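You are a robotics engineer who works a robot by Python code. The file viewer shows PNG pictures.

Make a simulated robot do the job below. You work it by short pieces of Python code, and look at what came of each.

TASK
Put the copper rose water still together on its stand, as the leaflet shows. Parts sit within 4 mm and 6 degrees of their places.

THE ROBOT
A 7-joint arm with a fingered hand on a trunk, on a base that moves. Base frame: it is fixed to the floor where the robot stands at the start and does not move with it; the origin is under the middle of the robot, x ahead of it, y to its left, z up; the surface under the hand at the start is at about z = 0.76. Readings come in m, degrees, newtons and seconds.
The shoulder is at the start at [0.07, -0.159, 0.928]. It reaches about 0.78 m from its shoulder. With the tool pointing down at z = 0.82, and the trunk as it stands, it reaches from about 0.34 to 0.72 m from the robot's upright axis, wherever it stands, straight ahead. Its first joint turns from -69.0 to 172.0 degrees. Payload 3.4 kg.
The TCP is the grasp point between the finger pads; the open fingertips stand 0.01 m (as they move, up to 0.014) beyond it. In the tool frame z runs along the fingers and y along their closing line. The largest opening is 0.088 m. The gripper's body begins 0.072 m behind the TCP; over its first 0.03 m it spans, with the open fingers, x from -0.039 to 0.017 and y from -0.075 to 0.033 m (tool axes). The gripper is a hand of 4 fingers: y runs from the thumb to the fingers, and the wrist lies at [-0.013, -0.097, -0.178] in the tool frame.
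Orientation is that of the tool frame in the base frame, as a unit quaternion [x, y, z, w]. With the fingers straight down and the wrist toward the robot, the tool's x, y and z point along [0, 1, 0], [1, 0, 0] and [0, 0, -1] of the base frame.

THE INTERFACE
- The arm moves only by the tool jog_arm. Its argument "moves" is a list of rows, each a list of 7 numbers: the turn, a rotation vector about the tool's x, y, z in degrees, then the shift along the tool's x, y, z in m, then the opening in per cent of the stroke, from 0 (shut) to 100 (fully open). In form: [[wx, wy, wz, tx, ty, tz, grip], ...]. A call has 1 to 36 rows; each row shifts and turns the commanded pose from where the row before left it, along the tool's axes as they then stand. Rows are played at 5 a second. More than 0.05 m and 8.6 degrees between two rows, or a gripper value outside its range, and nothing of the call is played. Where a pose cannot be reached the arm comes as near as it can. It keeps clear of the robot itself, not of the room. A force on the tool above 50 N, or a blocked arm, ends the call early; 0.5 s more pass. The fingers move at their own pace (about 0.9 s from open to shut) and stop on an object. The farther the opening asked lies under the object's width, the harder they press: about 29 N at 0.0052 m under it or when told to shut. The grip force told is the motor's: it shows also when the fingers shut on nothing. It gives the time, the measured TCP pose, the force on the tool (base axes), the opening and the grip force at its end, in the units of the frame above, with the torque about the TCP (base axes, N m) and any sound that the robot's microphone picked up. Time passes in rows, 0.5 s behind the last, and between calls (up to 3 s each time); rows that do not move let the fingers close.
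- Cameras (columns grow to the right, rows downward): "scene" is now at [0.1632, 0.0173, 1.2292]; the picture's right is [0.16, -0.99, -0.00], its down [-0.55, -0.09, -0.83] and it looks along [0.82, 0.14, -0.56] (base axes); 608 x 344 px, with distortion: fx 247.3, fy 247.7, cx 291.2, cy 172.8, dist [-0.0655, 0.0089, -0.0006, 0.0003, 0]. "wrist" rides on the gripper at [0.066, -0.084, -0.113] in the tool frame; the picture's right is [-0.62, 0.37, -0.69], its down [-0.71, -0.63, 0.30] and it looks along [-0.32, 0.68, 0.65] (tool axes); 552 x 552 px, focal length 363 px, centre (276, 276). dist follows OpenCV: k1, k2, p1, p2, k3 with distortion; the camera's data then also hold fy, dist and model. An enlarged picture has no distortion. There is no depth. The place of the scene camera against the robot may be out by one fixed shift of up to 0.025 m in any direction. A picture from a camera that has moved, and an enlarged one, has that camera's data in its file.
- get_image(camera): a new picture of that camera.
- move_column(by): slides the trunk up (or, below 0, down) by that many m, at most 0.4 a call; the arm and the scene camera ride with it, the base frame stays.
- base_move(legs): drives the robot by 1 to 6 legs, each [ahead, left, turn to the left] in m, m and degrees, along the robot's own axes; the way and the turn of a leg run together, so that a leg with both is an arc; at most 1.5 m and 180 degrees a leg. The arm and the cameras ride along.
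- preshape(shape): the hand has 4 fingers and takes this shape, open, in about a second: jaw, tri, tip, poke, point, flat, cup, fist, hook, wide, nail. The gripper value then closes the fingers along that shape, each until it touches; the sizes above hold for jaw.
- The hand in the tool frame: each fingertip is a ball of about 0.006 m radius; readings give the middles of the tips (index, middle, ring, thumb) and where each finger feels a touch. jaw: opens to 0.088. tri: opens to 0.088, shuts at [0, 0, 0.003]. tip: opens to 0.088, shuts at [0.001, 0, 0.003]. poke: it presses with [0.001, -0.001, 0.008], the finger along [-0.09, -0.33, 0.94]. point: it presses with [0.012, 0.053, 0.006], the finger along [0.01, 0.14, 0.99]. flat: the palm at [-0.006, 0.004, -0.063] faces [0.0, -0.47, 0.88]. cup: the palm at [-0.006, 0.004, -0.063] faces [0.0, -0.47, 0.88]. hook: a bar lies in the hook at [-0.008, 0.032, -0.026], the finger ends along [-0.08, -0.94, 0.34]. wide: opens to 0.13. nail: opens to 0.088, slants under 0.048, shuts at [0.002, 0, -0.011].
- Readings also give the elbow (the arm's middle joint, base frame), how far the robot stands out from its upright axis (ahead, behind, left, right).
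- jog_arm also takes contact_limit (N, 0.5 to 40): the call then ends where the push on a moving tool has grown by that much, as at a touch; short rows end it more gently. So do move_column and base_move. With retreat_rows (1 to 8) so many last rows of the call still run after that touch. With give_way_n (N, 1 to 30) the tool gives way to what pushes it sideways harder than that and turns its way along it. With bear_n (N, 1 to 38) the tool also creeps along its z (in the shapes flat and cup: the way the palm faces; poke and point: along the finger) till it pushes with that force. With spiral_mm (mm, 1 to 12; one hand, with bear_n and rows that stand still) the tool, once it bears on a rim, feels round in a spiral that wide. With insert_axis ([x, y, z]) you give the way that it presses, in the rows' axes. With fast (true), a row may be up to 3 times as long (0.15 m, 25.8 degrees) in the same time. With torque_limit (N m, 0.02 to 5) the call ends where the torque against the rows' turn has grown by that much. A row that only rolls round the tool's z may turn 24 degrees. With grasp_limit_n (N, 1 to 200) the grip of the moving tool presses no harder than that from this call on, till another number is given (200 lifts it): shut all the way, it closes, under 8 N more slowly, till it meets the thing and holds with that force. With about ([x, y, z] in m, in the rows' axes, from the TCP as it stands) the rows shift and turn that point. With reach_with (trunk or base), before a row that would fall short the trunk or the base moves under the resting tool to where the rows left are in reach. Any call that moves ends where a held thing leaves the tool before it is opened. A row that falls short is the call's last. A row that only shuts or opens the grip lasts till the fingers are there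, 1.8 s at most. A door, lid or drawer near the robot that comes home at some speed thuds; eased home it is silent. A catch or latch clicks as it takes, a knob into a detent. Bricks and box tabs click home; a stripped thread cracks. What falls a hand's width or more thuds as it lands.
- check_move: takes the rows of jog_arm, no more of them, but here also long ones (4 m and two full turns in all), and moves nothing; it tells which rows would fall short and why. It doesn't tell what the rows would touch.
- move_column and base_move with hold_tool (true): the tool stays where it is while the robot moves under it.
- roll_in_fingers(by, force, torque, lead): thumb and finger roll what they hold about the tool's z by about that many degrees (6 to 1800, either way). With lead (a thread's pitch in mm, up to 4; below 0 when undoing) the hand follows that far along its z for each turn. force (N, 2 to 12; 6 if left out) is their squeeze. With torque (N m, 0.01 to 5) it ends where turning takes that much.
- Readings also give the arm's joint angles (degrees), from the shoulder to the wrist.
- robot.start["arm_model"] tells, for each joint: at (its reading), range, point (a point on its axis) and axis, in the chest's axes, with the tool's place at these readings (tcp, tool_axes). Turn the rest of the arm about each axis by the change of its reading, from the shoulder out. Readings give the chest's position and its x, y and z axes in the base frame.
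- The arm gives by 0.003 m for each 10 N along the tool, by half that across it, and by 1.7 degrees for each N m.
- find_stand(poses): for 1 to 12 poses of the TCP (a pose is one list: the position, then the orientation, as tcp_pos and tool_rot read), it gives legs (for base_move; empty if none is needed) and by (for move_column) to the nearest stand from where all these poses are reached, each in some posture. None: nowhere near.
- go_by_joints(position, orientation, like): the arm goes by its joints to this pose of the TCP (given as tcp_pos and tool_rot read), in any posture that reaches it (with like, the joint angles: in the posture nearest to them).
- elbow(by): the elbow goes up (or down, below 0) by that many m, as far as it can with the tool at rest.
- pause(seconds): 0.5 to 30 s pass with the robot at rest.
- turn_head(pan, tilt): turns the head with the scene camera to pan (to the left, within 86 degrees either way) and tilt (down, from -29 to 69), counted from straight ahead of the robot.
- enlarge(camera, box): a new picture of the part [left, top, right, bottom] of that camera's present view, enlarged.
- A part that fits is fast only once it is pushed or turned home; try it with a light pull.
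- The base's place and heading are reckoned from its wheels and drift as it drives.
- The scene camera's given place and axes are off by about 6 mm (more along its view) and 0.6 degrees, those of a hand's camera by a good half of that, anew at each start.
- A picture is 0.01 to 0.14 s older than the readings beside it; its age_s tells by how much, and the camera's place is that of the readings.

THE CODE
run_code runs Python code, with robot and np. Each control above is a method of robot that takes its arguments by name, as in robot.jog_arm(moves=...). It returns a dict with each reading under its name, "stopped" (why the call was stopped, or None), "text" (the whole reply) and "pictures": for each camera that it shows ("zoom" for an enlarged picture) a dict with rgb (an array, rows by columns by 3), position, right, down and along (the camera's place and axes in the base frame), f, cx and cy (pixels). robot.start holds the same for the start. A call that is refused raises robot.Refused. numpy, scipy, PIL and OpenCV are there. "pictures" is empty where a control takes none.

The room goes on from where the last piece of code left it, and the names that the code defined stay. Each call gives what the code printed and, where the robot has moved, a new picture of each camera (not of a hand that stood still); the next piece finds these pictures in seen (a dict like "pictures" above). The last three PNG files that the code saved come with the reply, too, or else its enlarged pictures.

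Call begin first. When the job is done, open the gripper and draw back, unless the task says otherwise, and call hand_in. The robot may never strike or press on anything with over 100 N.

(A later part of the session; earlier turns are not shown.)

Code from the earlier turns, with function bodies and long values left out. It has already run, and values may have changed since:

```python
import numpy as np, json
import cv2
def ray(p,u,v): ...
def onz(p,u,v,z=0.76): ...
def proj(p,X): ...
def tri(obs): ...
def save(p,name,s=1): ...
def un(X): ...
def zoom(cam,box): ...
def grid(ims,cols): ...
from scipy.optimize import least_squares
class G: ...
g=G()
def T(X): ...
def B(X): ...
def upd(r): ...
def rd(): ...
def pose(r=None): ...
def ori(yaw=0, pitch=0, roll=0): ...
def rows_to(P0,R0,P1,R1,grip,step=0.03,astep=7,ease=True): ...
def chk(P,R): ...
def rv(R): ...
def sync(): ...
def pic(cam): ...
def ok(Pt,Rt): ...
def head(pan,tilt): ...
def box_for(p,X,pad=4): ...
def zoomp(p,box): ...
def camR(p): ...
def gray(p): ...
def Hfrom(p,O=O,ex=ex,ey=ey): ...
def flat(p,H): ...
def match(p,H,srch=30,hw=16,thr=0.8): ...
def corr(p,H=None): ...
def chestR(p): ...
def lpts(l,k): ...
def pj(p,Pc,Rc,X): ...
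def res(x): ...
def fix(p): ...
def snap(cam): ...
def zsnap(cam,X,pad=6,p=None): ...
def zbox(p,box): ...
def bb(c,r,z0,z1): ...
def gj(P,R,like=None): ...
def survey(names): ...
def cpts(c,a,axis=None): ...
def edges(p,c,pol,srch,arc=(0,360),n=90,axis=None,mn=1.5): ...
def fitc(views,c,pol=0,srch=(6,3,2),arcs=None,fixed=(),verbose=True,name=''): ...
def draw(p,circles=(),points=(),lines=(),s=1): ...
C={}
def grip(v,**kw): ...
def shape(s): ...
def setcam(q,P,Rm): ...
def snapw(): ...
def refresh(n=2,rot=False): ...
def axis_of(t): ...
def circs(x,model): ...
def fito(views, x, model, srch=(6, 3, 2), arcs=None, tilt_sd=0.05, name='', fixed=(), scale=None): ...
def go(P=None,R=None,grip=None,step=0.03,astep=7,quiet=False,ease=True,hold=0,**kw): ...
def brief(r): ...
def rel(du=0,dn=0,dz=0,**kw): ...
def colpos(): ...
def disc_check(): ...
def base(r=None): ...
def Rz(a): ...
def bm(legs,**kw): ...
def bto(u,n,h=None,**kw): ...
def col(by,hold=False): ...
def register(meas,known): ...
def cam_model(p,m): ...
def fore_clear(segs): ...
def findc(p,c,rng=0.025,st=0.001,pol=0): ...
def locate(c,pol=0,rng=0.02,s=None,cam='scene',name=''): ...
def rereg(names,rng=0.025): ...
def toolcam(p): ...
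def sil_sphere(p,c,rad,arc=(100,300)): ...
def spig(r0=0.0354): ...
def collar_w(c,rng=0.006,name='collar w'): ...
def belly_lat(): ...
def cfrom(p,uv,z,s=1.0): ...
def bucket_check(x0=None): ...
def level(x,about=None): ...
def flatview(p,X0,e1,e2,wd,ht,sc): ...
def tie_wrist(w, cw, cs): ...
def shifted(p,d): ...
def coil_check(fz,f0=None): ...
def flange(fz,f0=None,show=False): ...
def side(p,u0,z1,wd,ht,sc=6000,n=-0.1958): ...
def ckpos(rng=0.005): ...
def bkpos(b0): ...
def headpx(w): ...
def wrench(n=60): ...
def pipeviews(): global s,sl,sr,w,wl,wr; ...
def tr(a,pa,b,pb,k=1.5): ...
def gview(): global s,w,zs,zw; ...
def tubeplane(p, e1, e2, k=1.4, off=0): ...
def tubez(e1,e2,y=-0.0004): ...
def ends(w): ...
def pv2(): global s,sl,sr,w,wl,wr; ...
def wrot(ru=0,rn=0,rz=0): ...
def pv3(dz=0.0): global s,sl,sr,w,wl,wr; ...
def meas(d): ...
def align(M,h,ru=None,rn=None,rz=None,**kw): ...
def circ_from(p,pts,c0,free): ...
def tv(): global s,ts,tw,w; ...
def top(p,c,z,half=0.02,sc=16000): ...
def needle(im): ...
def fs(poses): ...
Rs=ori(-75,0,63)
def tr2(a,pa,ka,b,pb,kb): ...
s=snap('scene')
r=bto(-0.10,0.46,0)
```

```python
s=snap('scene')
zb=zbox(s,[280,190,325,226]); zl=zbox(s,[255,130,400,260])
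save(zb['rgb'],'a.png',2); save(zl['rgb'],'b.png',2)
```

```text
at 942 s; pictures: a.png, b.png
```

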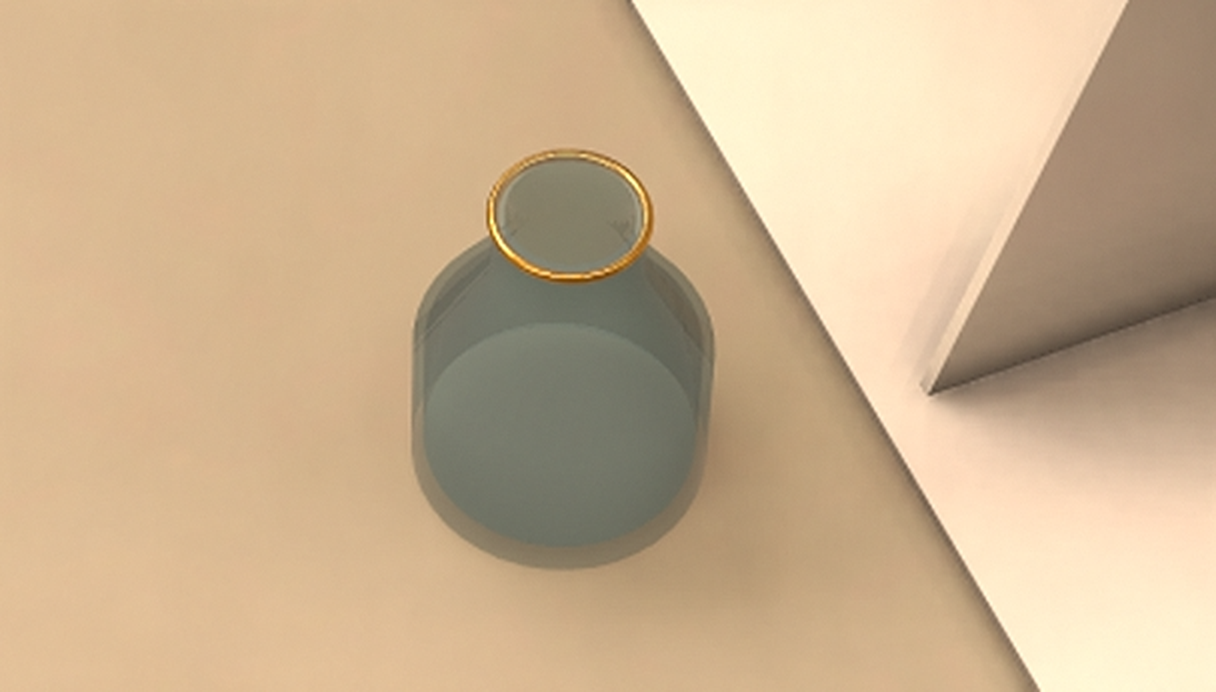

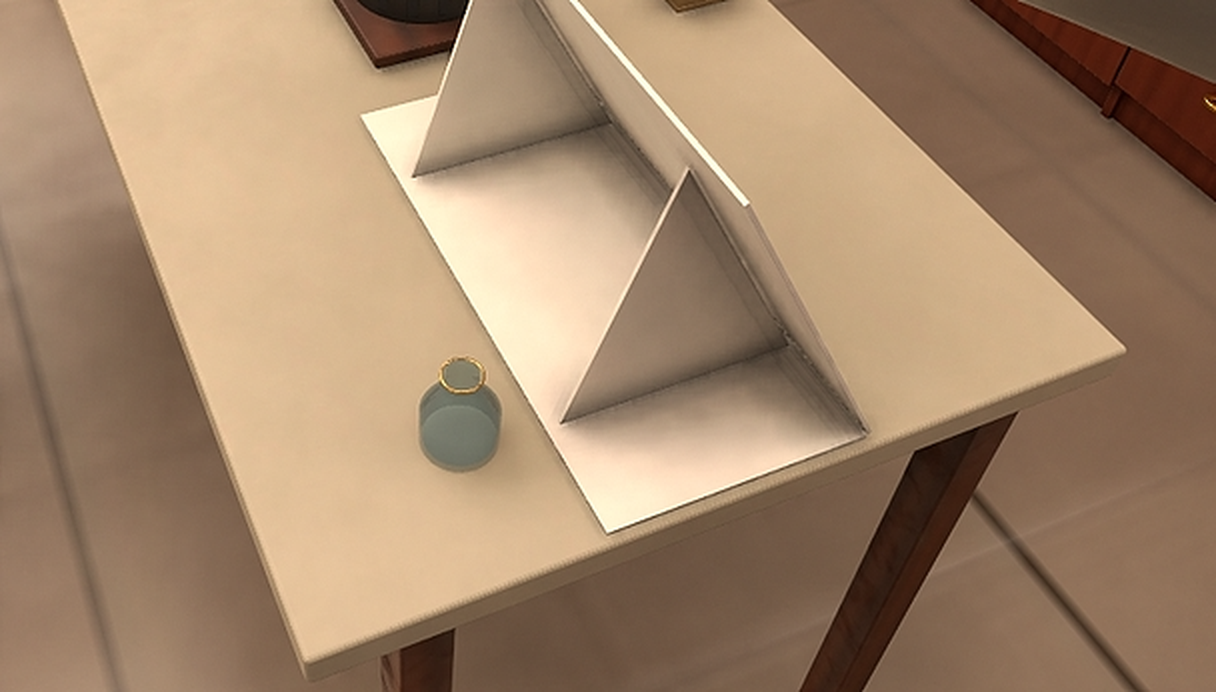

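```python
def circ2(p,pts,c0,free,k):
    c0=np.array(c0,float)
    def f(x):
        c=c0.copy(); c[list(free)]=x
        return [np.linalg.norm(onz(p,u/k,v/k,c[2])[:2]-c[:2])-c[3] for u,v in pts]
    s_=least_squares(f,c0[list(free)],x_scale=0.001); c=c0.copy(); c[list(free)]=s_.x; return c,np.round(s_.fun*1000,2)
bb0,e=circ2(zb,[(413,455),(430,505),(480,550),(563,570),(640,553),(690,510),(708,460)],[0.46,0.2,0.7555,0.026],(0,1,3),2); print('bottom',bb0,e)
rim,e=circ2(zb,[(486,213),(510,168),(568,148),(630,168),(654,215),(630,263),(570,283),(510,262)],np.r_[bb0[:2],0.82,0.014],(2,3),2); print('rim',rim,e)
sh,e=circ2(zb,[(413,335),(428,290),(465,252),(670,252),(700,285),(714,335)],np.r_[bb0[:2],0.79,bb0[3]],(2,),2); print('shoulder',sh,e)
for nm,uv,z in [('gusset',(562,423),0.758),('foot corner',(610,532),0.758),('foot far',(361,115),0.758),('front',(867,433),0.758),('table L',(305,665),0.7555),('table R',(1126,349),0.7555),('top corner',(748,205),1.023)]: print(nm,onz(zl,uv[0]/2,uv[1]/2,z))
```

```text
bottom [0.4712 0.204  0.7555 0.0261] [-0.12  0.1   0.11 -0.12 -0.02 -0.    0.04]
rim [0.4712 0.204  0.8208 0.0141] [ 0.15  0.01  0.12  0.05 -0.41 -0.37  0.15  0.31]
shoulder [0.4712 0.204  0.7864 0.0261] [ 0.06 -0.32 -0.68  0.62  0.37 -0.49]
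gusset [0.455  0.1384 0.758 ]
foot corner [0.3716 0.1482 0.758 ]
foot far [0.7932 0.1505 0.758 ]
front [ 0.3737 -0.0409  0.758 ]
table L [0.3619 0.3466 0.7555]
table R [ 0.3664 -0.251   0.7555]
top corner [0.3687 0.1106 1.023 ]
at 942 s; pictures: none, as the robot has not moved
```

```python
refresh(1,True)
hd=-15; Rb=ori(hd-180,0,63); av=np.array([np.cos(np.radians(hd)),np.sin(np.radians(hd)),0])
Pb=np.array([0.4712,0.204,0.7784])-av*0.0017
print(Rb[:,2],Rb[:,1])
for P in [Pb-av*0.05+[0,0.02,0.35],Pb-av*0.07+[0,0,0.12],Pb-av*0.07+[0,0,0.02],Pb]: print(ok(P,Rb),g.chk[:200] if not ok(P,Rb) else '')
```

```text
[ 0.8606 -0.2306 -0.454 ] [-0.2588 -0.9659  0.    ]
True 
True 
True 
True
at 942 s; pictures: scene, wrist
```

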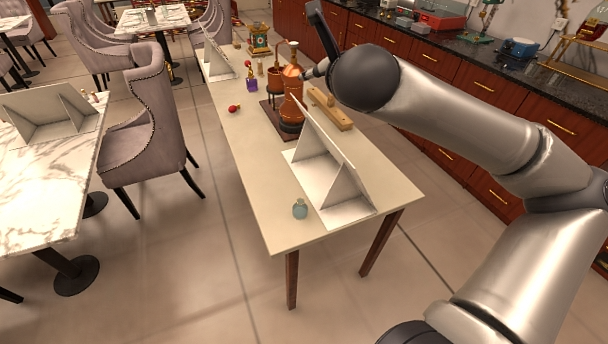

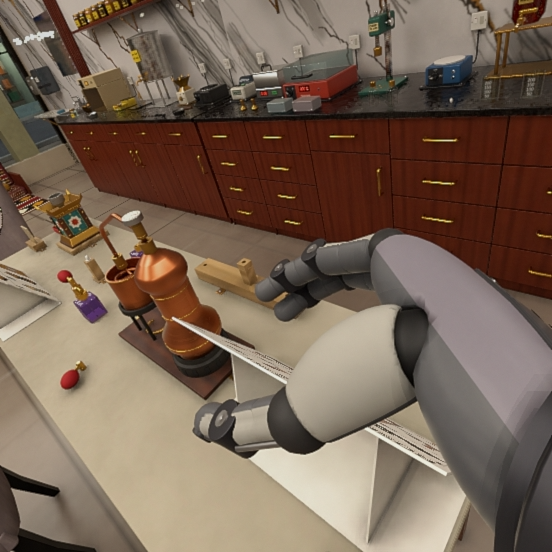

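```python
r=go([0.42,0.245,1.15],Rb,grip=85,step=0.02,astep=5); print(r['joint angles'])
r=col(-0.07)
r=go([0.41,0.24,0.92],Rb,step=0.02); print(r['joint angles'])
fore_clear([([0.369,0.11,1.023],[0.79,0.11,1.025])])
r=go(Pb-av*0.06+[0,0,0.045],Rb,step=0.012,hold=2); print(r['joint angles'])
refresh(2)
w=snapw(); s=snap('scene')
bw=zsnap('wrist',bb(Pb[:2],0.034,0.7555,0.825),4,w); bs=zsnap('scene',bb(Pb[:2],0.05,0.7555,0.825),4,s)
save(bw['rgb'],'a.png',1.5); save(bs['rgb'],'b.png',1.5)
```

```text
P [0.422  0.2448 1.1494] z [ 0.861 -0.229 -0.454] F [-0.01  1.02  0.6 ] Tq [-0.04 -0.02  0.  ] op 0.0759 gf 0.0 stop None {}
     err [ 2.  -0.2 -0.6  0.   0.   0.1]
[133.5, 45.0, 54.0, 123.1, 56.2, 112.2, 12.9]
chest z 1.0908 stop None err [ 1.2  0.1 -1.4  0.1 -0.1  0.2] [133.5, 44.7, 53.8, 123.0, 56.4, 112.0, 13.1]
  P [0.4108 0.2416 0.9198] z [ 0.861 -0.229 -0.454] F [ 0.67 -0.23  0.1 ] Tq [-0.02  0.02  0.02] op 0.0759 gf 0.2 stop None {}
     err [ 0.8  1.6 -0.2  0.   0.   0.1]
[123.0, 29.1, 31.0, 123.5, 53.7, 99.0, 44.0]
wrist [0.2768 0.3776 0.9891] elbow [0.2093 0.1935 1.2064] forearm axis clearance [np.float64(0.227)]
  P [0.4124 0.2205 0.8233] z [ 0.861 -0.229 -0.454] F [ 0.08  0.23 -0.45] Tq [0.   0.   0.03] op 0.0759 gf 0.1 stop None {}
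     err [ 0.8  0.5 -0.1  0.   0.   0.1]
[106.9, 26.0, 26.3, 113.5, 45.3, 95.1, 52.8]
at 952 s; pictures: scene, wrist, a.png, b.png
```

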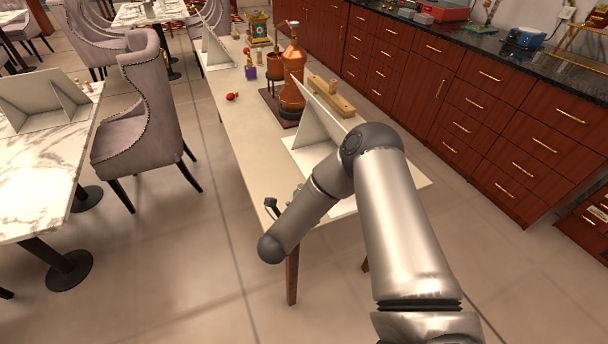

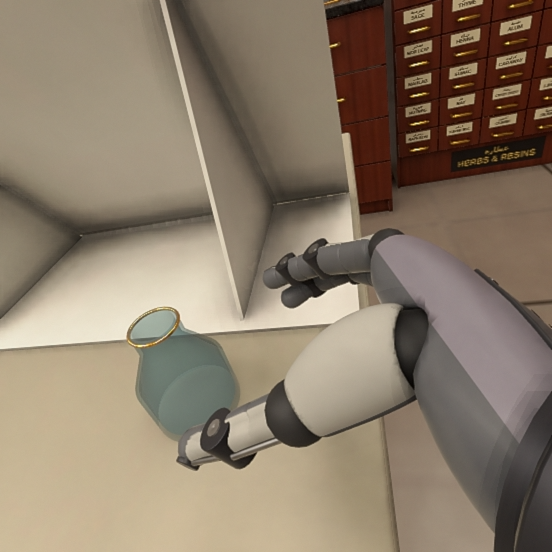

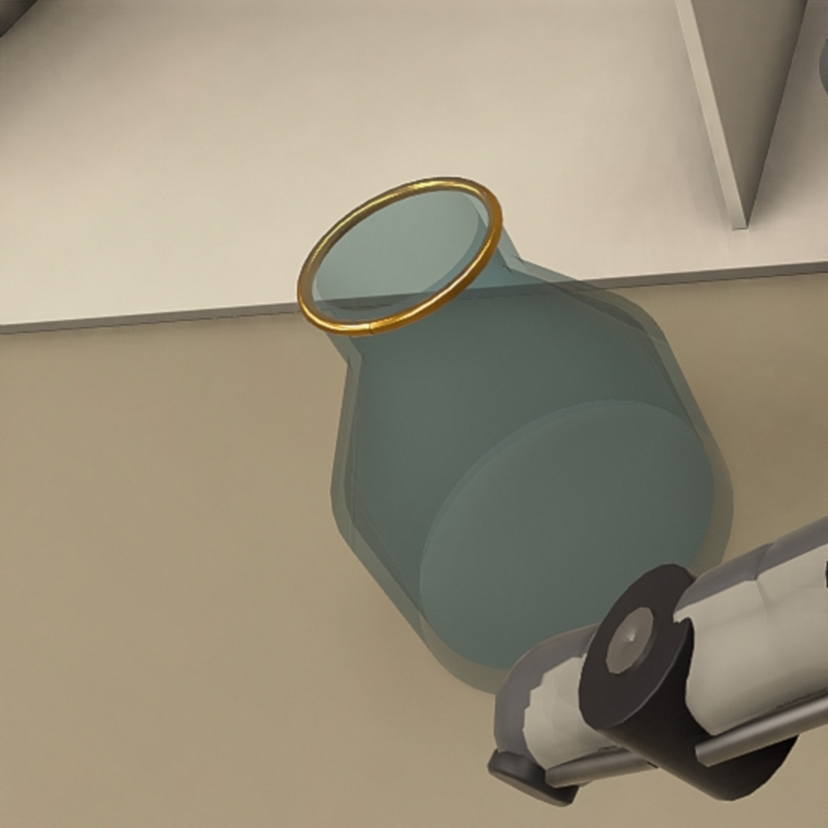

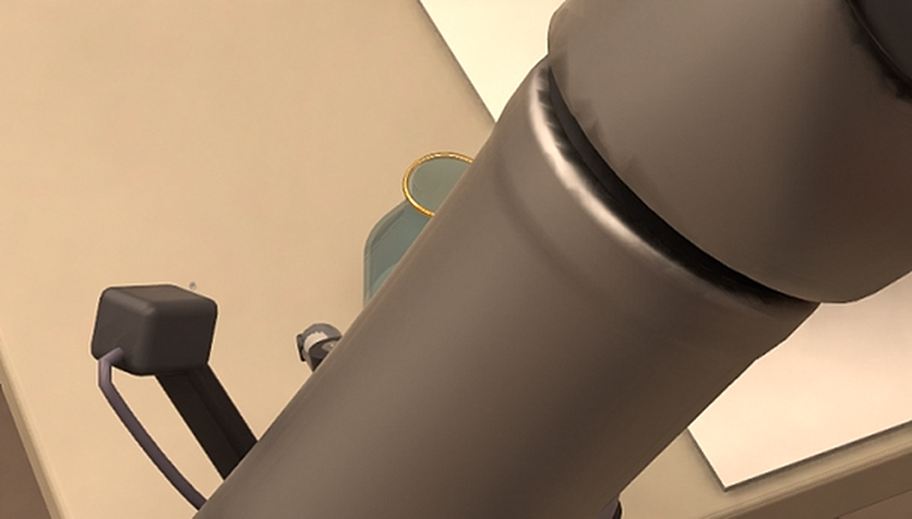

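```python
LT2=([0.369,0.11,1.023],[0.79,0.11,1.025]); fore_clear([LT2])
rp=[(297,293),(320,243),(375,200),(447,177),(490,190),(503,222),(485,270),(430,313),(365,335),(315,326)]
print(circ2(bw,rp,[0.471,0.204,0.8208,0.0141],(0,1,3),1.5)); print(circ2(bw,rp,[0.471,0.204,0.8208,0.0141],(0,1,2),1.5))
print(circ2(bw,[(733,505),(727,545),(492,692),(455,678),(725,465)],[0.471,0.204,0.7555,0.0261],(0,1),1.5))
print(tr2(bw,(400,256),1.5,zb,(570,215),2))
print('gusset',onz(bw,741/1.5,229/1.5,0.758))
```

```text
wrist [0.2784 0.3565 0.8926] elbow [0.2407 0.2029 1.1402] forearm axis clearance [np.float64(0.185)]
(array([0.4706, 0.2014, 0.8208, 0.0144]), array([-0.01,  0.09, -0.03,  0.25, -0.21, -0.31,  0.35,  0.06, -0.01,
       -0.18]))
(array([0.4683, 0.204 , 0.8232, 0.0141]), array([-0.01,  0.08, -0.03,  0.24, -0.2 , -0.31,  0.35,  0.06, -0.01,
       -0.18]))
(array([0.4701, 0.2022, 0.7555, 0.0261]), array([ 0.03,  0.05, -0.21,  0.23, -0.02]))
(array([0.4682, 0.2054, 0.8241]), array([0.0005, 0.0005]))
gusset [0.4547 0.1365 0.758 ]
at 952 s; pictures: none, as the robot has not moved
```

```python
Pb=np.array([0.4703,0.2025,0.7784])-av*0.0017
r=go(Pb-av*0.04+[0,0,0.012],Rb,grip=80,step=0.005,ease=False,hold=1,contact_limit=3)
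r=go(Pb+[0,0,0.002],Rb,step=0.003,ease=False,hold=3,contact_limit=2.5); print(r['fingertips'])
fore_clear([LT2])
w=snapw(); bw=zbox(w,[160,220,340,440]); save(bw['rgb'],'a.png',1.5)
```

```text
P [0.4292 0.2119 0.7899] z [ 0.861 -0.229 -0.454] F [-0.27  1.27  0.8 ] Tq [ 0.01  0.02 -0.02] op 0.0699 gf 0.0 stop None {}
     err [-0.8 -1.4 -0.5  0.   0.   0.1]
  P [0.4675 0.2021 0.7803] z [ 0.861 -0.229 -0.454] F [ 0.03 -0.02 -0.02] Tq [-0.01 -0.03  0.01] op 0.0699 gf 0.1 stop None {}
     err [-1.2 -0.8 -0.1  0.   0.   0.1]
[[0.0069, 0.0409, 0.0029], [-0.0083, 0.0409, 0.0029], [-0.0214, -0.0062, -0.0473], [0.0001, -0.0427, 0.0026]]
wrist [0.3334 0.3382 0.8496] elbow [0.2451 0.2138 1.1055] forearm axis clearance [np.float64(0.17)]
at 957 s; pictures: scene, wrist, a.png
```

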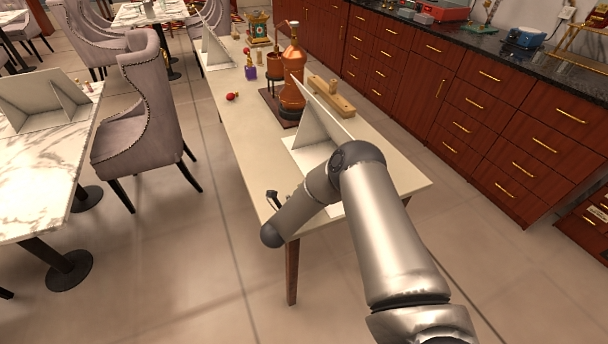

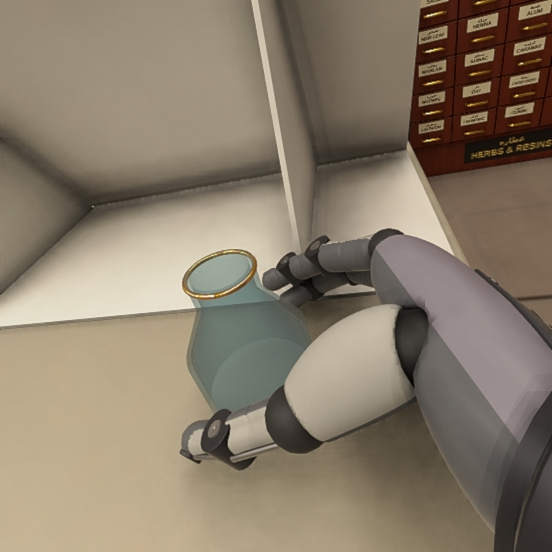

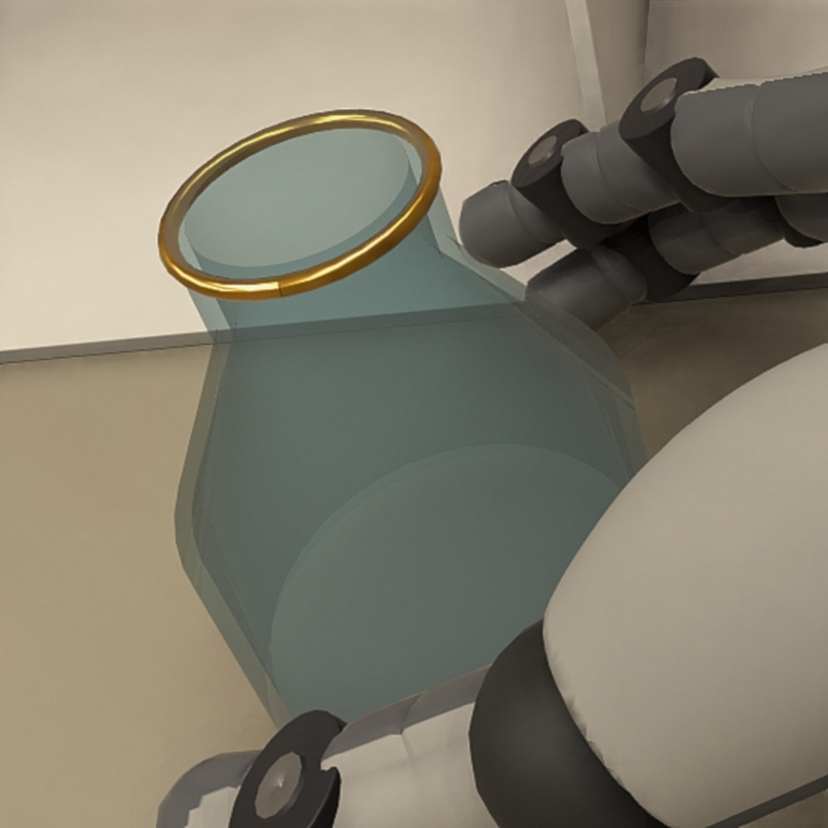

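```python
rp=[(158,243),(185,182),(260,130),(350,109),(415,125),(442,170),(415,230),(340,278),(255,300),(185,287)]
c1,e=circ2(bw,rp,[0.471,0.204,0.8208,0.0141],(0,1,2),1.5); print(c1,e); c2,e=circ2(bw,rp,[0.471,0.204,0.8215,0.0141],(0,1,3),1.5); print(c2,e)
print('in tool',g.cmd[1].T@(np.r_[c2[:2],0.777]-g.cmd[0]))
r=go(Pb+av*0.0005,Rb,step=0.001,ease=False,hold=3,contact_limit=2.5)
r=grip(0,grasp_limit_n=4); r=go(hold=3); print(r['fingertips'])
w=snapw(); bw=zbox(w,[160,220,340,440]); save(bw['rgb'],'a.png',1.5)
```

```text
[0.4687 0.2071 0.8237 0.0141] [-0.44  0.02  0.45  0.2  -0.48 -0.34  0.34  0.2   0.17 -0.18]
[0.4703 0.2041 0.8215 0.0145] [-0.44  0.03  0.47  0.21 -0.49 -0.35  0.35  0.21  0.18 -0.18]
in tool [-0.0025 -0.0015  0.0027]
  P [0.4698 0.2019 0.7787] z [ 0.861 -0.229 -0.454] F [ 0.07  0.22 -0.14] Tq [ 0.04 -0.02  0.01] op 0.0699 gf 0.1 stop None {}
     err [ 0.6 -0.9  0.3  0.   0.   0.1]
  P [0.4697 0.2018 0.7788] z [ 0.862 -0.227 -0.453] F [-0.17 -0.29  0.07] Tq [0. 0. 0.] op 0.0469 gf 3.5 stop None {}
     err [ 0.6 -1.   0.4  0.1 -0.1  0.2]
[[0.0064, 0.0273, 0.0032], [-0.0078, 0.0274, 0.002], [-0.0209, -0.0056, -0.0523], [0.0, -0.0317, 0.0027]]
at 961 s; pictures: scene, wrist, a.png
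```

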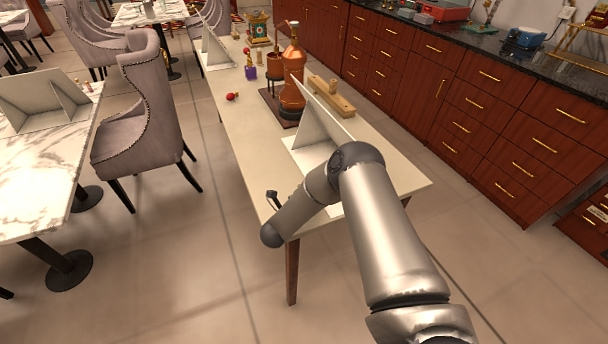

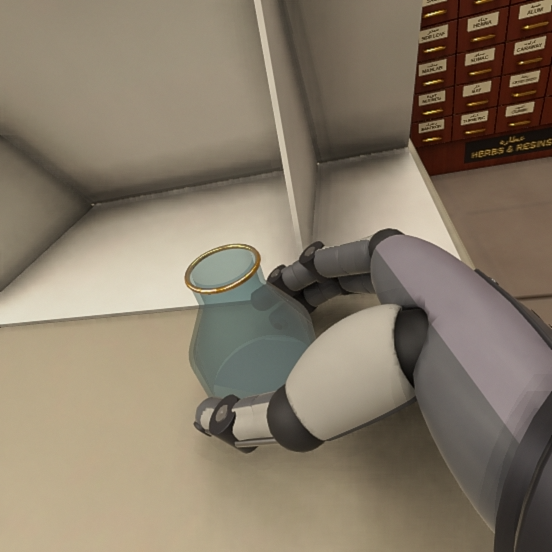

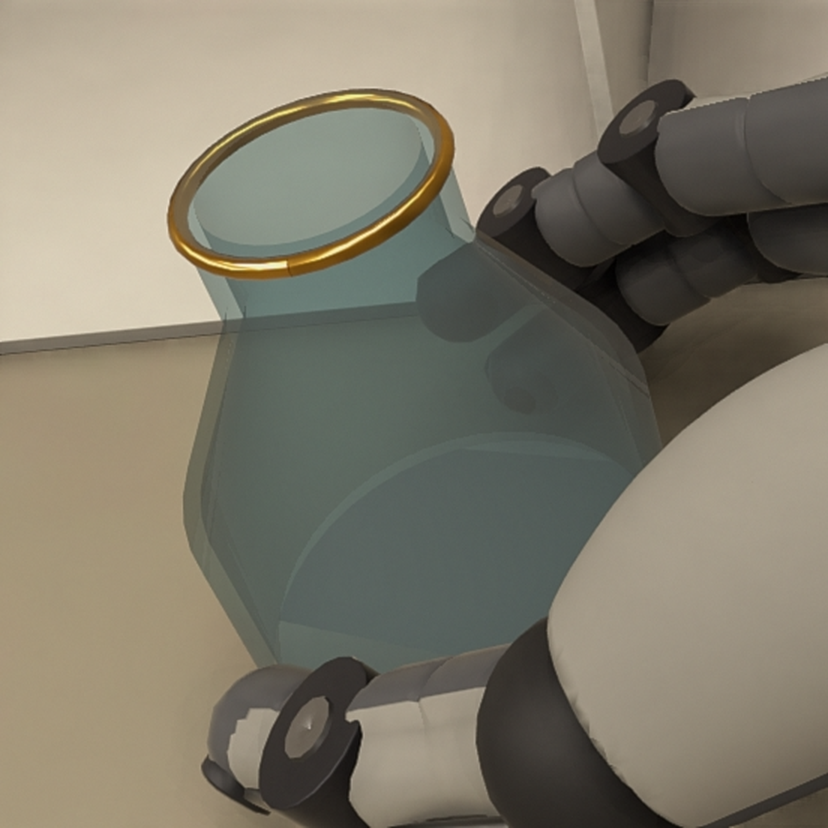

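```python
b0=bw
r=grip(0,grasp_limit_n=7); r=go(hold=2,quiet=True)
w=snapw(); b1=zbox(w,[160,220,340,440])
r=rel(dz=0.01,step=0.002,hold=3); print(r['fingertips'])
r=upd(robot.pause(seconds=8)); brief(r)
w=snapw(); b2=zbox(w,[160,220,340,440]); save(grid([b0['rgb'],b1['rgb'],b2['rgb']],3),'a.png',1)
```

```text
P [0.4681 0.2012 0.7892] z [ 0.861 -0.229 -0.454] F [-0.16 -0.1  -0.64] Tq [-0.01 -0.05  0.02] op 0.0441 gf 7.2 stop None {}
     err [-1.  -1.6  0.8  0.   0.   0.1]
[[0.0081, 0.0259, 0.0032], [-0.007, 0.0266, 0.0033], [-0.0208, -0.0046, -0.0547], [0.0006, -0.0314, 0.0029]]
  P [0.4681 0.2013 0.7891] z [ 0.861 -0.229 -0.454] F [-0.   -0.01 -0.49] Tq [ 0.03 -0.03  0.02] op 0.0443 gf 7.0 stop None {}
at 973 s; pictures: scene, wrist, a.png
```

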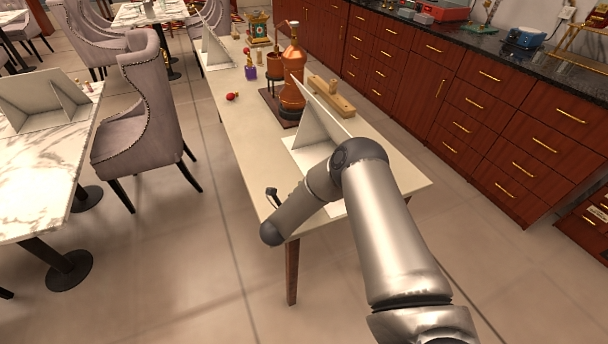

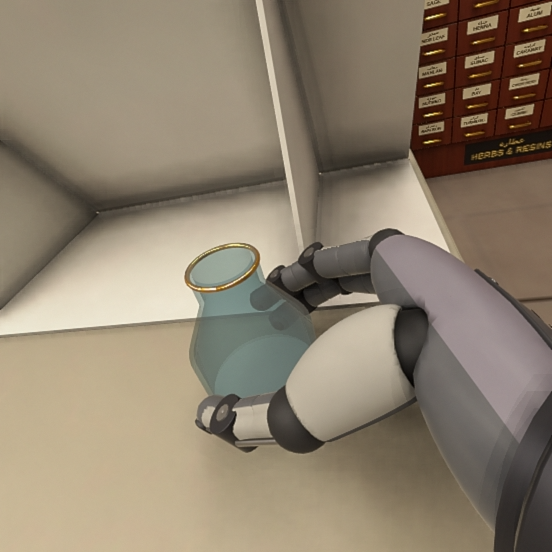

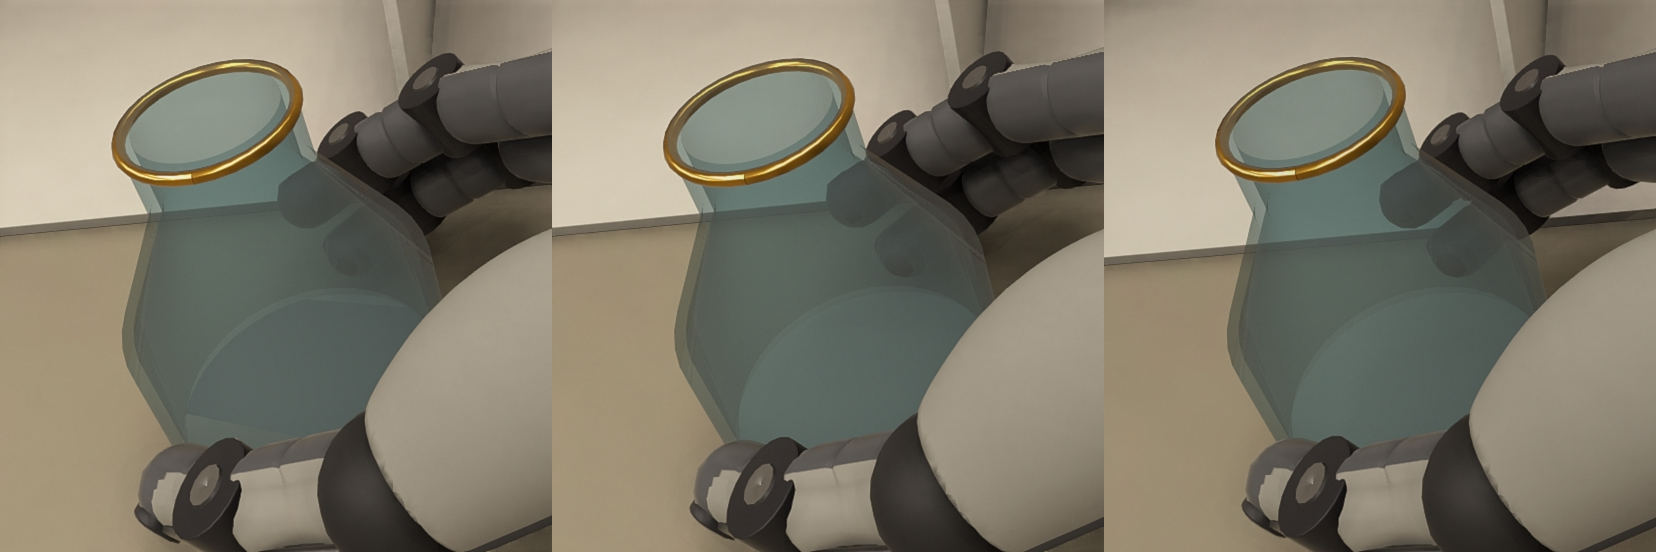

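```python
Bt=Rb.T@(np.array([0.4703,0.203,0.7555])-(Pb+av*0.0005)); print('bottle base in tool',Bt)
r=go([0.445,0.225,0.85],Rb,step=0.008,quiet=True)
r=go([0.42,0.245,1.08],Rb,step=0.02); print(r['joint angles'])
Rt=ori(-180+17.9,0,63); print(ok([0.4226,0.207,1.19],Rt))
r=go([0.4226,0.225,1.15],ori(-180,0,63),step=0.012,astep=3,quiet=True)
r=go([0.4226,0.207,1.19],Rt,step=0.012,astep=3,hold=1); print(r['joint angles'],T(np.array(r['elbow'])),r['stands out'])
r=col(0.07); print(T(np.array(r['elbow'])))
```

```text
bottle base in tool [-0.0199 -0.0005  0.0114]
  P [0.4192 0.2438 1.0815] z [ 0.862 -0.227 -0.453] F [ 0.67 -0.23 -0.6 ] Tq [ 0.02 -0.01  0.01] op 0.0443 gf 7.3 stop None {}
     err [-0.8 -1.2  1.5  0.1 -0.1  0.2]
[148.0, 34.5, 37.1, 123.6, 67.0, 99.2, 20.0]
True
  P [0.4222 0.2065 1.1917] z [ 0.849  0.275 -0.452] F [ 1.28 -0.24 -0.7 ] Tq [0.   0.   0.03] op 0.0443 gf 7.4 stop None {}
     err [-0.4 -0.5  1.7  0.2 -0.1 -0. ]
[154.0, 74.6, 57.2, 125.5, 54.3, 82.5, -36.6] [0.0492 0.0423 1.1721] [0.531, 0.253, 0.263, 0.494]
chest z 1.1608 stop None err [ 0.4  0.4  0.6  0.1 -0.  -0.1] [153.8, 74.8, 57.4, 125.7, 54.1, 82.5, -36.5]
[0.0445 0.0428 1.237 ]
at 984 s; pictures: scene, wrist
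```

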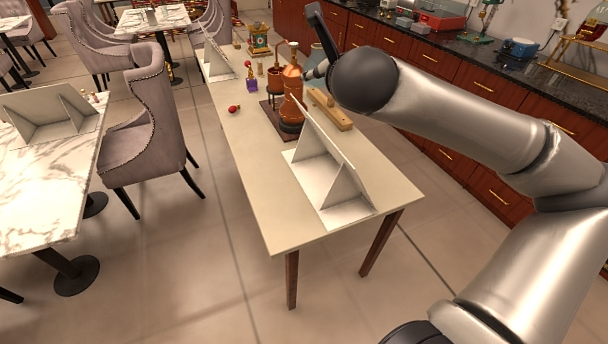

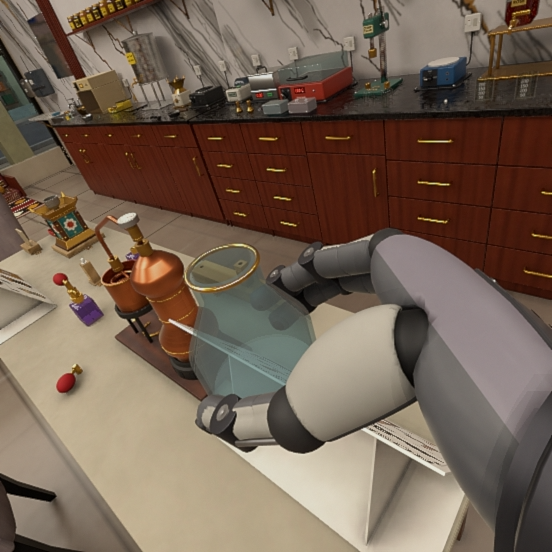

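```python
r=bto(-0.101,0.4578,91); head(0,40)
if not r['stopped']: r=bto(0.02,0.05,90)
if not r['stopped']: r=bto(0.035,-0.69,None)
brief(r); print(r['fingertips'])
```

```text
base [-0.0992  0.462  90.1226] stop None err [ 0.8 -6.2  1.1  0.1  0.1  0. ] [0.531, 0.255, 0.265, 0.494]
base [ 0.0221  0.0432 89.8226] stop None err [-3.4  3.5  0.3  0.  -0.1 -0. ] [0.53, 0.247, 0.266, 0.494]
base [ 0.0359 -0.6983 89.9226] stop None err [-1.3  0.   1.   0.1  0.  -0.4] [0.529, 0.257, 0.266, 0.494]
  P [ 0.3134 -0.1945  1.2621] z [-0.224  0.864 -0.451] F [ 0.8  -0.05 -0.7 ] Tq [ 0.03 -0.01  0.  ] op 0.0431 gf 7.0 stop None {}
[[0.0079, 0.0279, 0.0039], [-0.0089, 0.0272, 0.0037], [-0.0208, -0.0046, -0.0547], [-0.0008, -0.0307, 0.0028]]
at 996 s; pictures: scene, wrist
```

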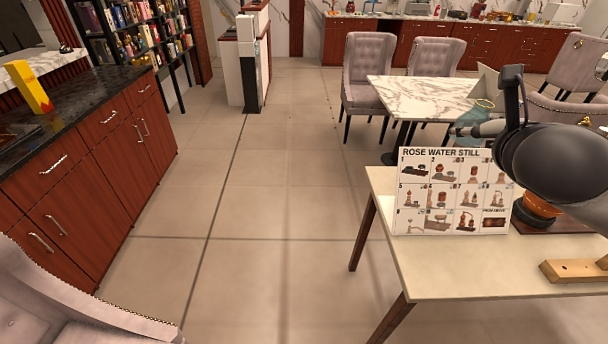

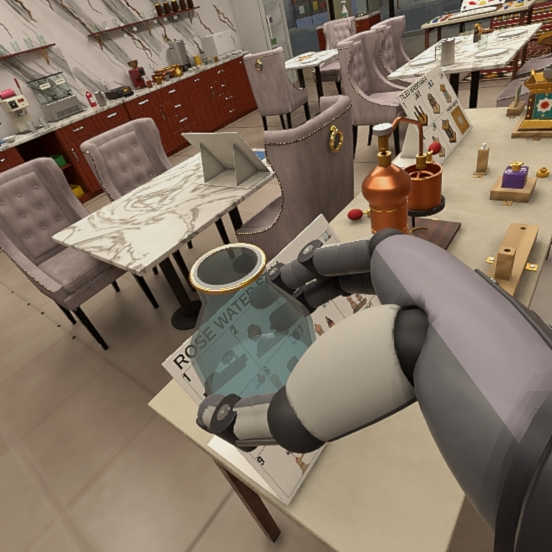

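```python
r=bto(0.846,-0.69,None); r=bto(0.846,-0.615,None)
r=col(-0.07); head(-15,47); brief(r)
s=snap('scene')
im=s['rgb'].copy()
for k in ['dial','ck','ringO','clip','burnerO']:
    q=proj(s,C[k][None,:3])[0]; cv2.circle(im,(int(q[0]),int(q[1])),2,(0,0,255),-1)
save(im,'a.png',2)
```

```text
base [ 0.8387 -0.6974 89.3226] stop None err [ 0.6  4.9 -0.6 -0.   0.1 -0.1] [0.531, 0.256, 0.252, 0.495]
base [ 0.8442 -0.6159 89.5226] stop None err [ 4.   3.8 -0.4 -0.   0.1 -0.3] [0.531, 0.252, 0.252, 0.494]
chest z 1.0912 stop None err [ 3.1  4.3  0.6  0.1 -0.  -0.3] [154.2, 74.7, 57.0, 125.6, 54.2, 82.4, -36.5]
  P [ 1.1295 -0.1098  1.1917] z [-0.22   0.865 -0.451] F [ 0.44 -0.39 -1.  ] Tq [-0.03  0.01 -0.01] op 0.0433 gf 6.9 stop None {}
at 1006 s; pictures: scene, wrist, a.png
```

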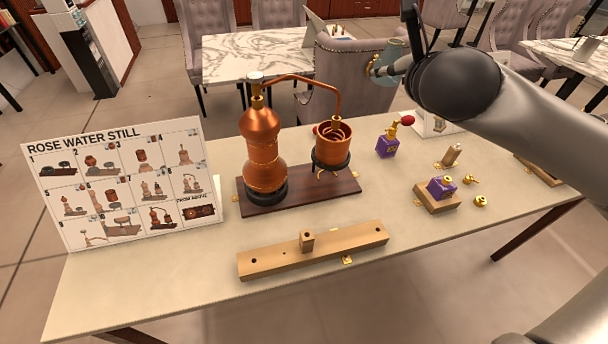

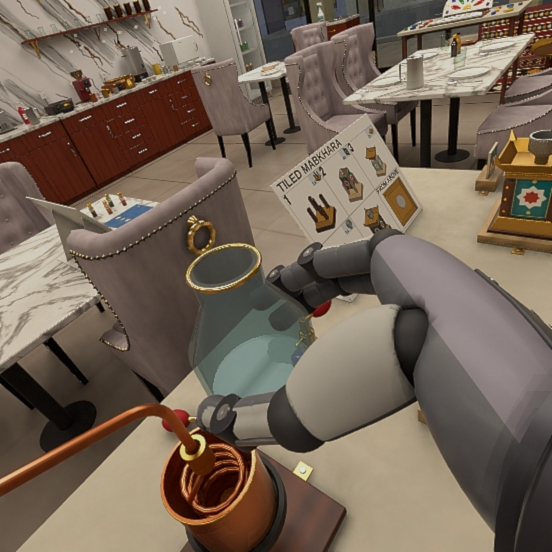

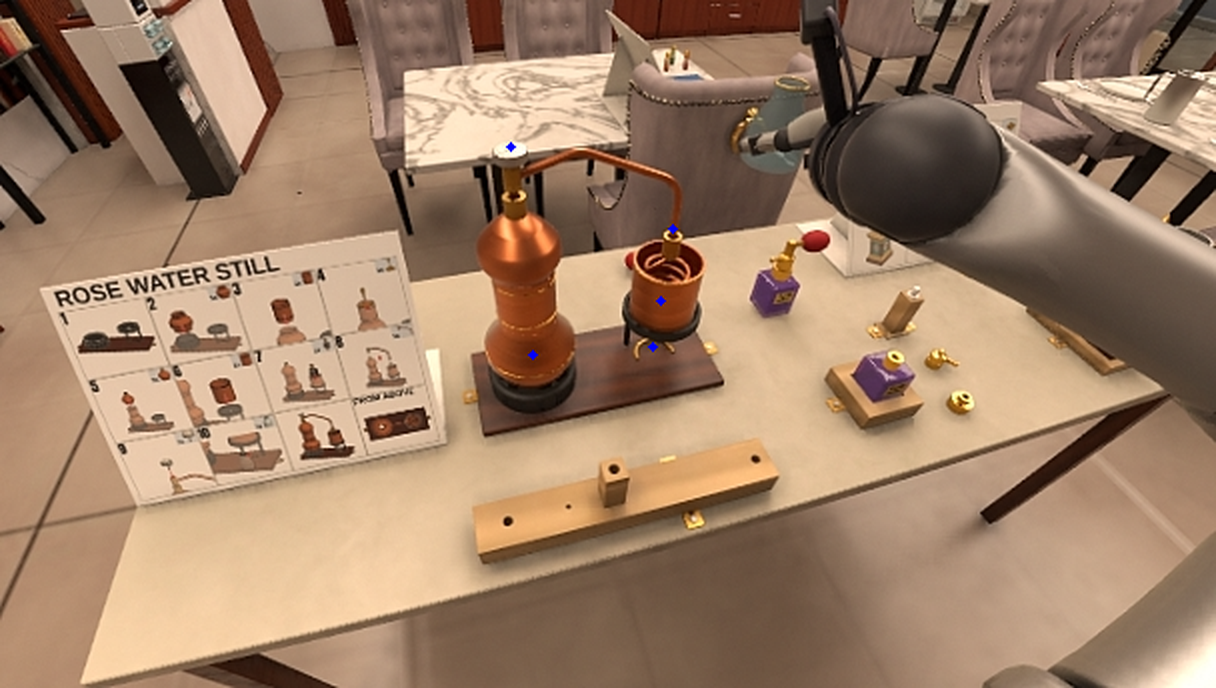

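```python
C['hL']=np.array([0.9779,-0.1951,0.863,0.0063]); C['hR']=np.array([1.1775,-0.1962,0.7965,0.0063])
rereg(['hL','hR','ringO','ck','head'],0.02)
refresh(1,True); print(base(),g.cmd[0],pose()[0])
```

```text
hL [ 0.9696 -0.2064  0.863   0.0063] n [90] med px 0.24
hR [ 1.1692 -0.2105  0.7965  0.0063] n [90] med px 0.26
ringO [1.1185 0.0206 0.8763 0.058 ] n [69] med px 0.24
ck [1.1179 0.0208 1.0015 0.012 ] n [87] med px 0.22
head [0.9175 0.0234 1.0884 0.0131] n [72] med px 0.25
reg ang 0.89 shift at mean [0.0062 0.0126] res mm [[-0.0, -0.0], [0.0001, 0.0], [0.0, 0.0001], [0.0, -0.0002], [-0.0001, 0.0001]]
[ 0.8589 -0.6066 90.4171] [ 1.1363 -0.0962  1.1917] [ 1.1361 -0.0959  1.1908]
at 1006 s; pictures: reg.png
```

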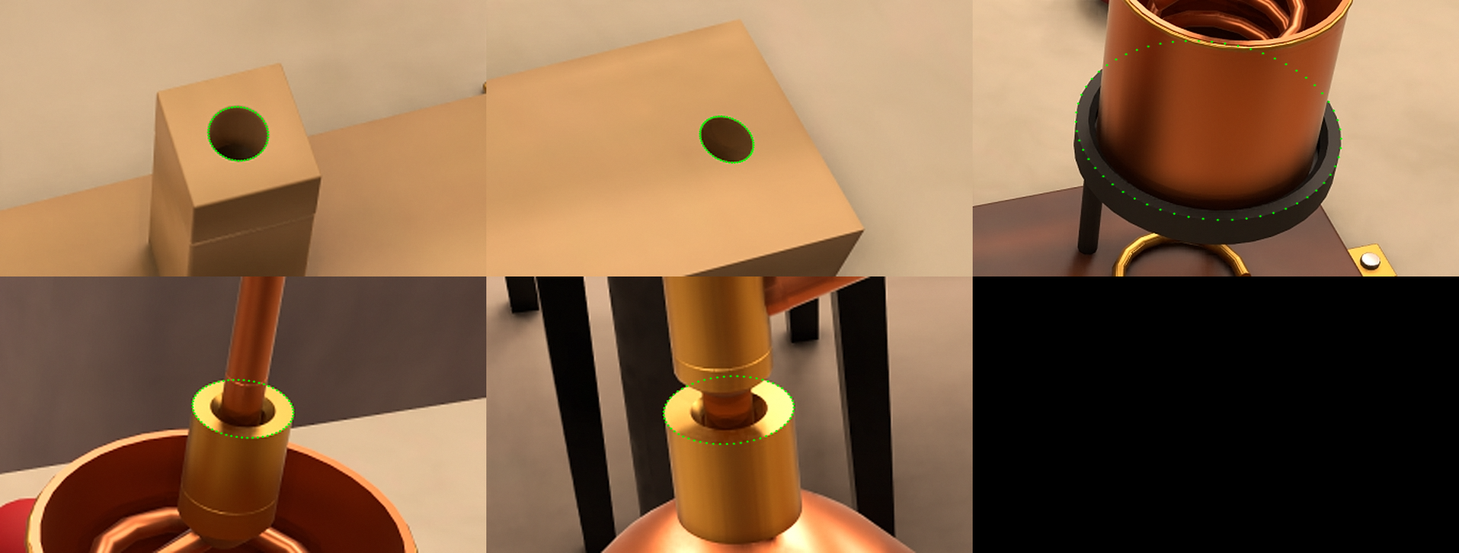

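```python
print(ok([1.124,-0.095,1.0],Rs),ok([1.124,-0.07,0.80],Rs))
r=go([1.124,-0.095,1.0],Rs,step=0.02,quiet=True); print(r['joint angles'])
r=go([1.124,-0.085,0.87],Rs,step=0.015,hold=1); print(r['joint angles'],T(np.array(r['elbow'])))
r=go([1.123,-0.06,0.803],Rs,step=0.004,hold=3,contact_limit=3); print(r['joint angles'],T(np.array(r['elbow'])))
refresh(2)
def bv():
    global w,s,bw,bs
    w=snapw(); s=snap('scene'); P=g.cmd[0]
    X=np.vstack([bb(P[:2],0.03,P[2]-0.025,P[2]+0.045),bb(C['clip'][:2],0.036,0.77,0.776)])
    bw=zsnap('wrist',X,4,w); bs=zsnap('scene',X,2,s)
    save(bw['rgb'],'a.png',1.8); save(bs['rgb'],'b.png',2)
bv()
```

```text
True True
[134.0, 78.8, 38.6, 137.3, 19.0, 77.0, -10.0]
  P [ 1.1227 -0.0856  0.8691] z [-0.234  0.86  -0.453] F [-0.33 -0.15 -1.  ] Tq [-0.03 -0.02  0.  ] op 0.0432 gf 7.3 stop None {}
     err [-1.3 -0.6 -0.9  0.   0.2  0.1]
[108.7, 65.3, 34.8, 125.9, -1.4, 76.2, 15.6] [ 1.2672 -0.4005  1.113 ]
  P [ 1.1226 -0.0612  0.8017] z [-0.235  0.86  -0.454] F [ 0.31 -0.02 -0.69] Tq [ 0.04  0.01 -0.02] op 0.0439 gf 6.8 stop None {}
     err [-0.4 -1.2 -1.3 -0.1  0.3  0.1]
[95.7, 54.0, 36.5, 111.8, -4.2, 74.5, 27.0] [ 1.2397 -0.3537  1.0878]
at 1016 s; pictures: scene, wrist, a.png, b.png
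```

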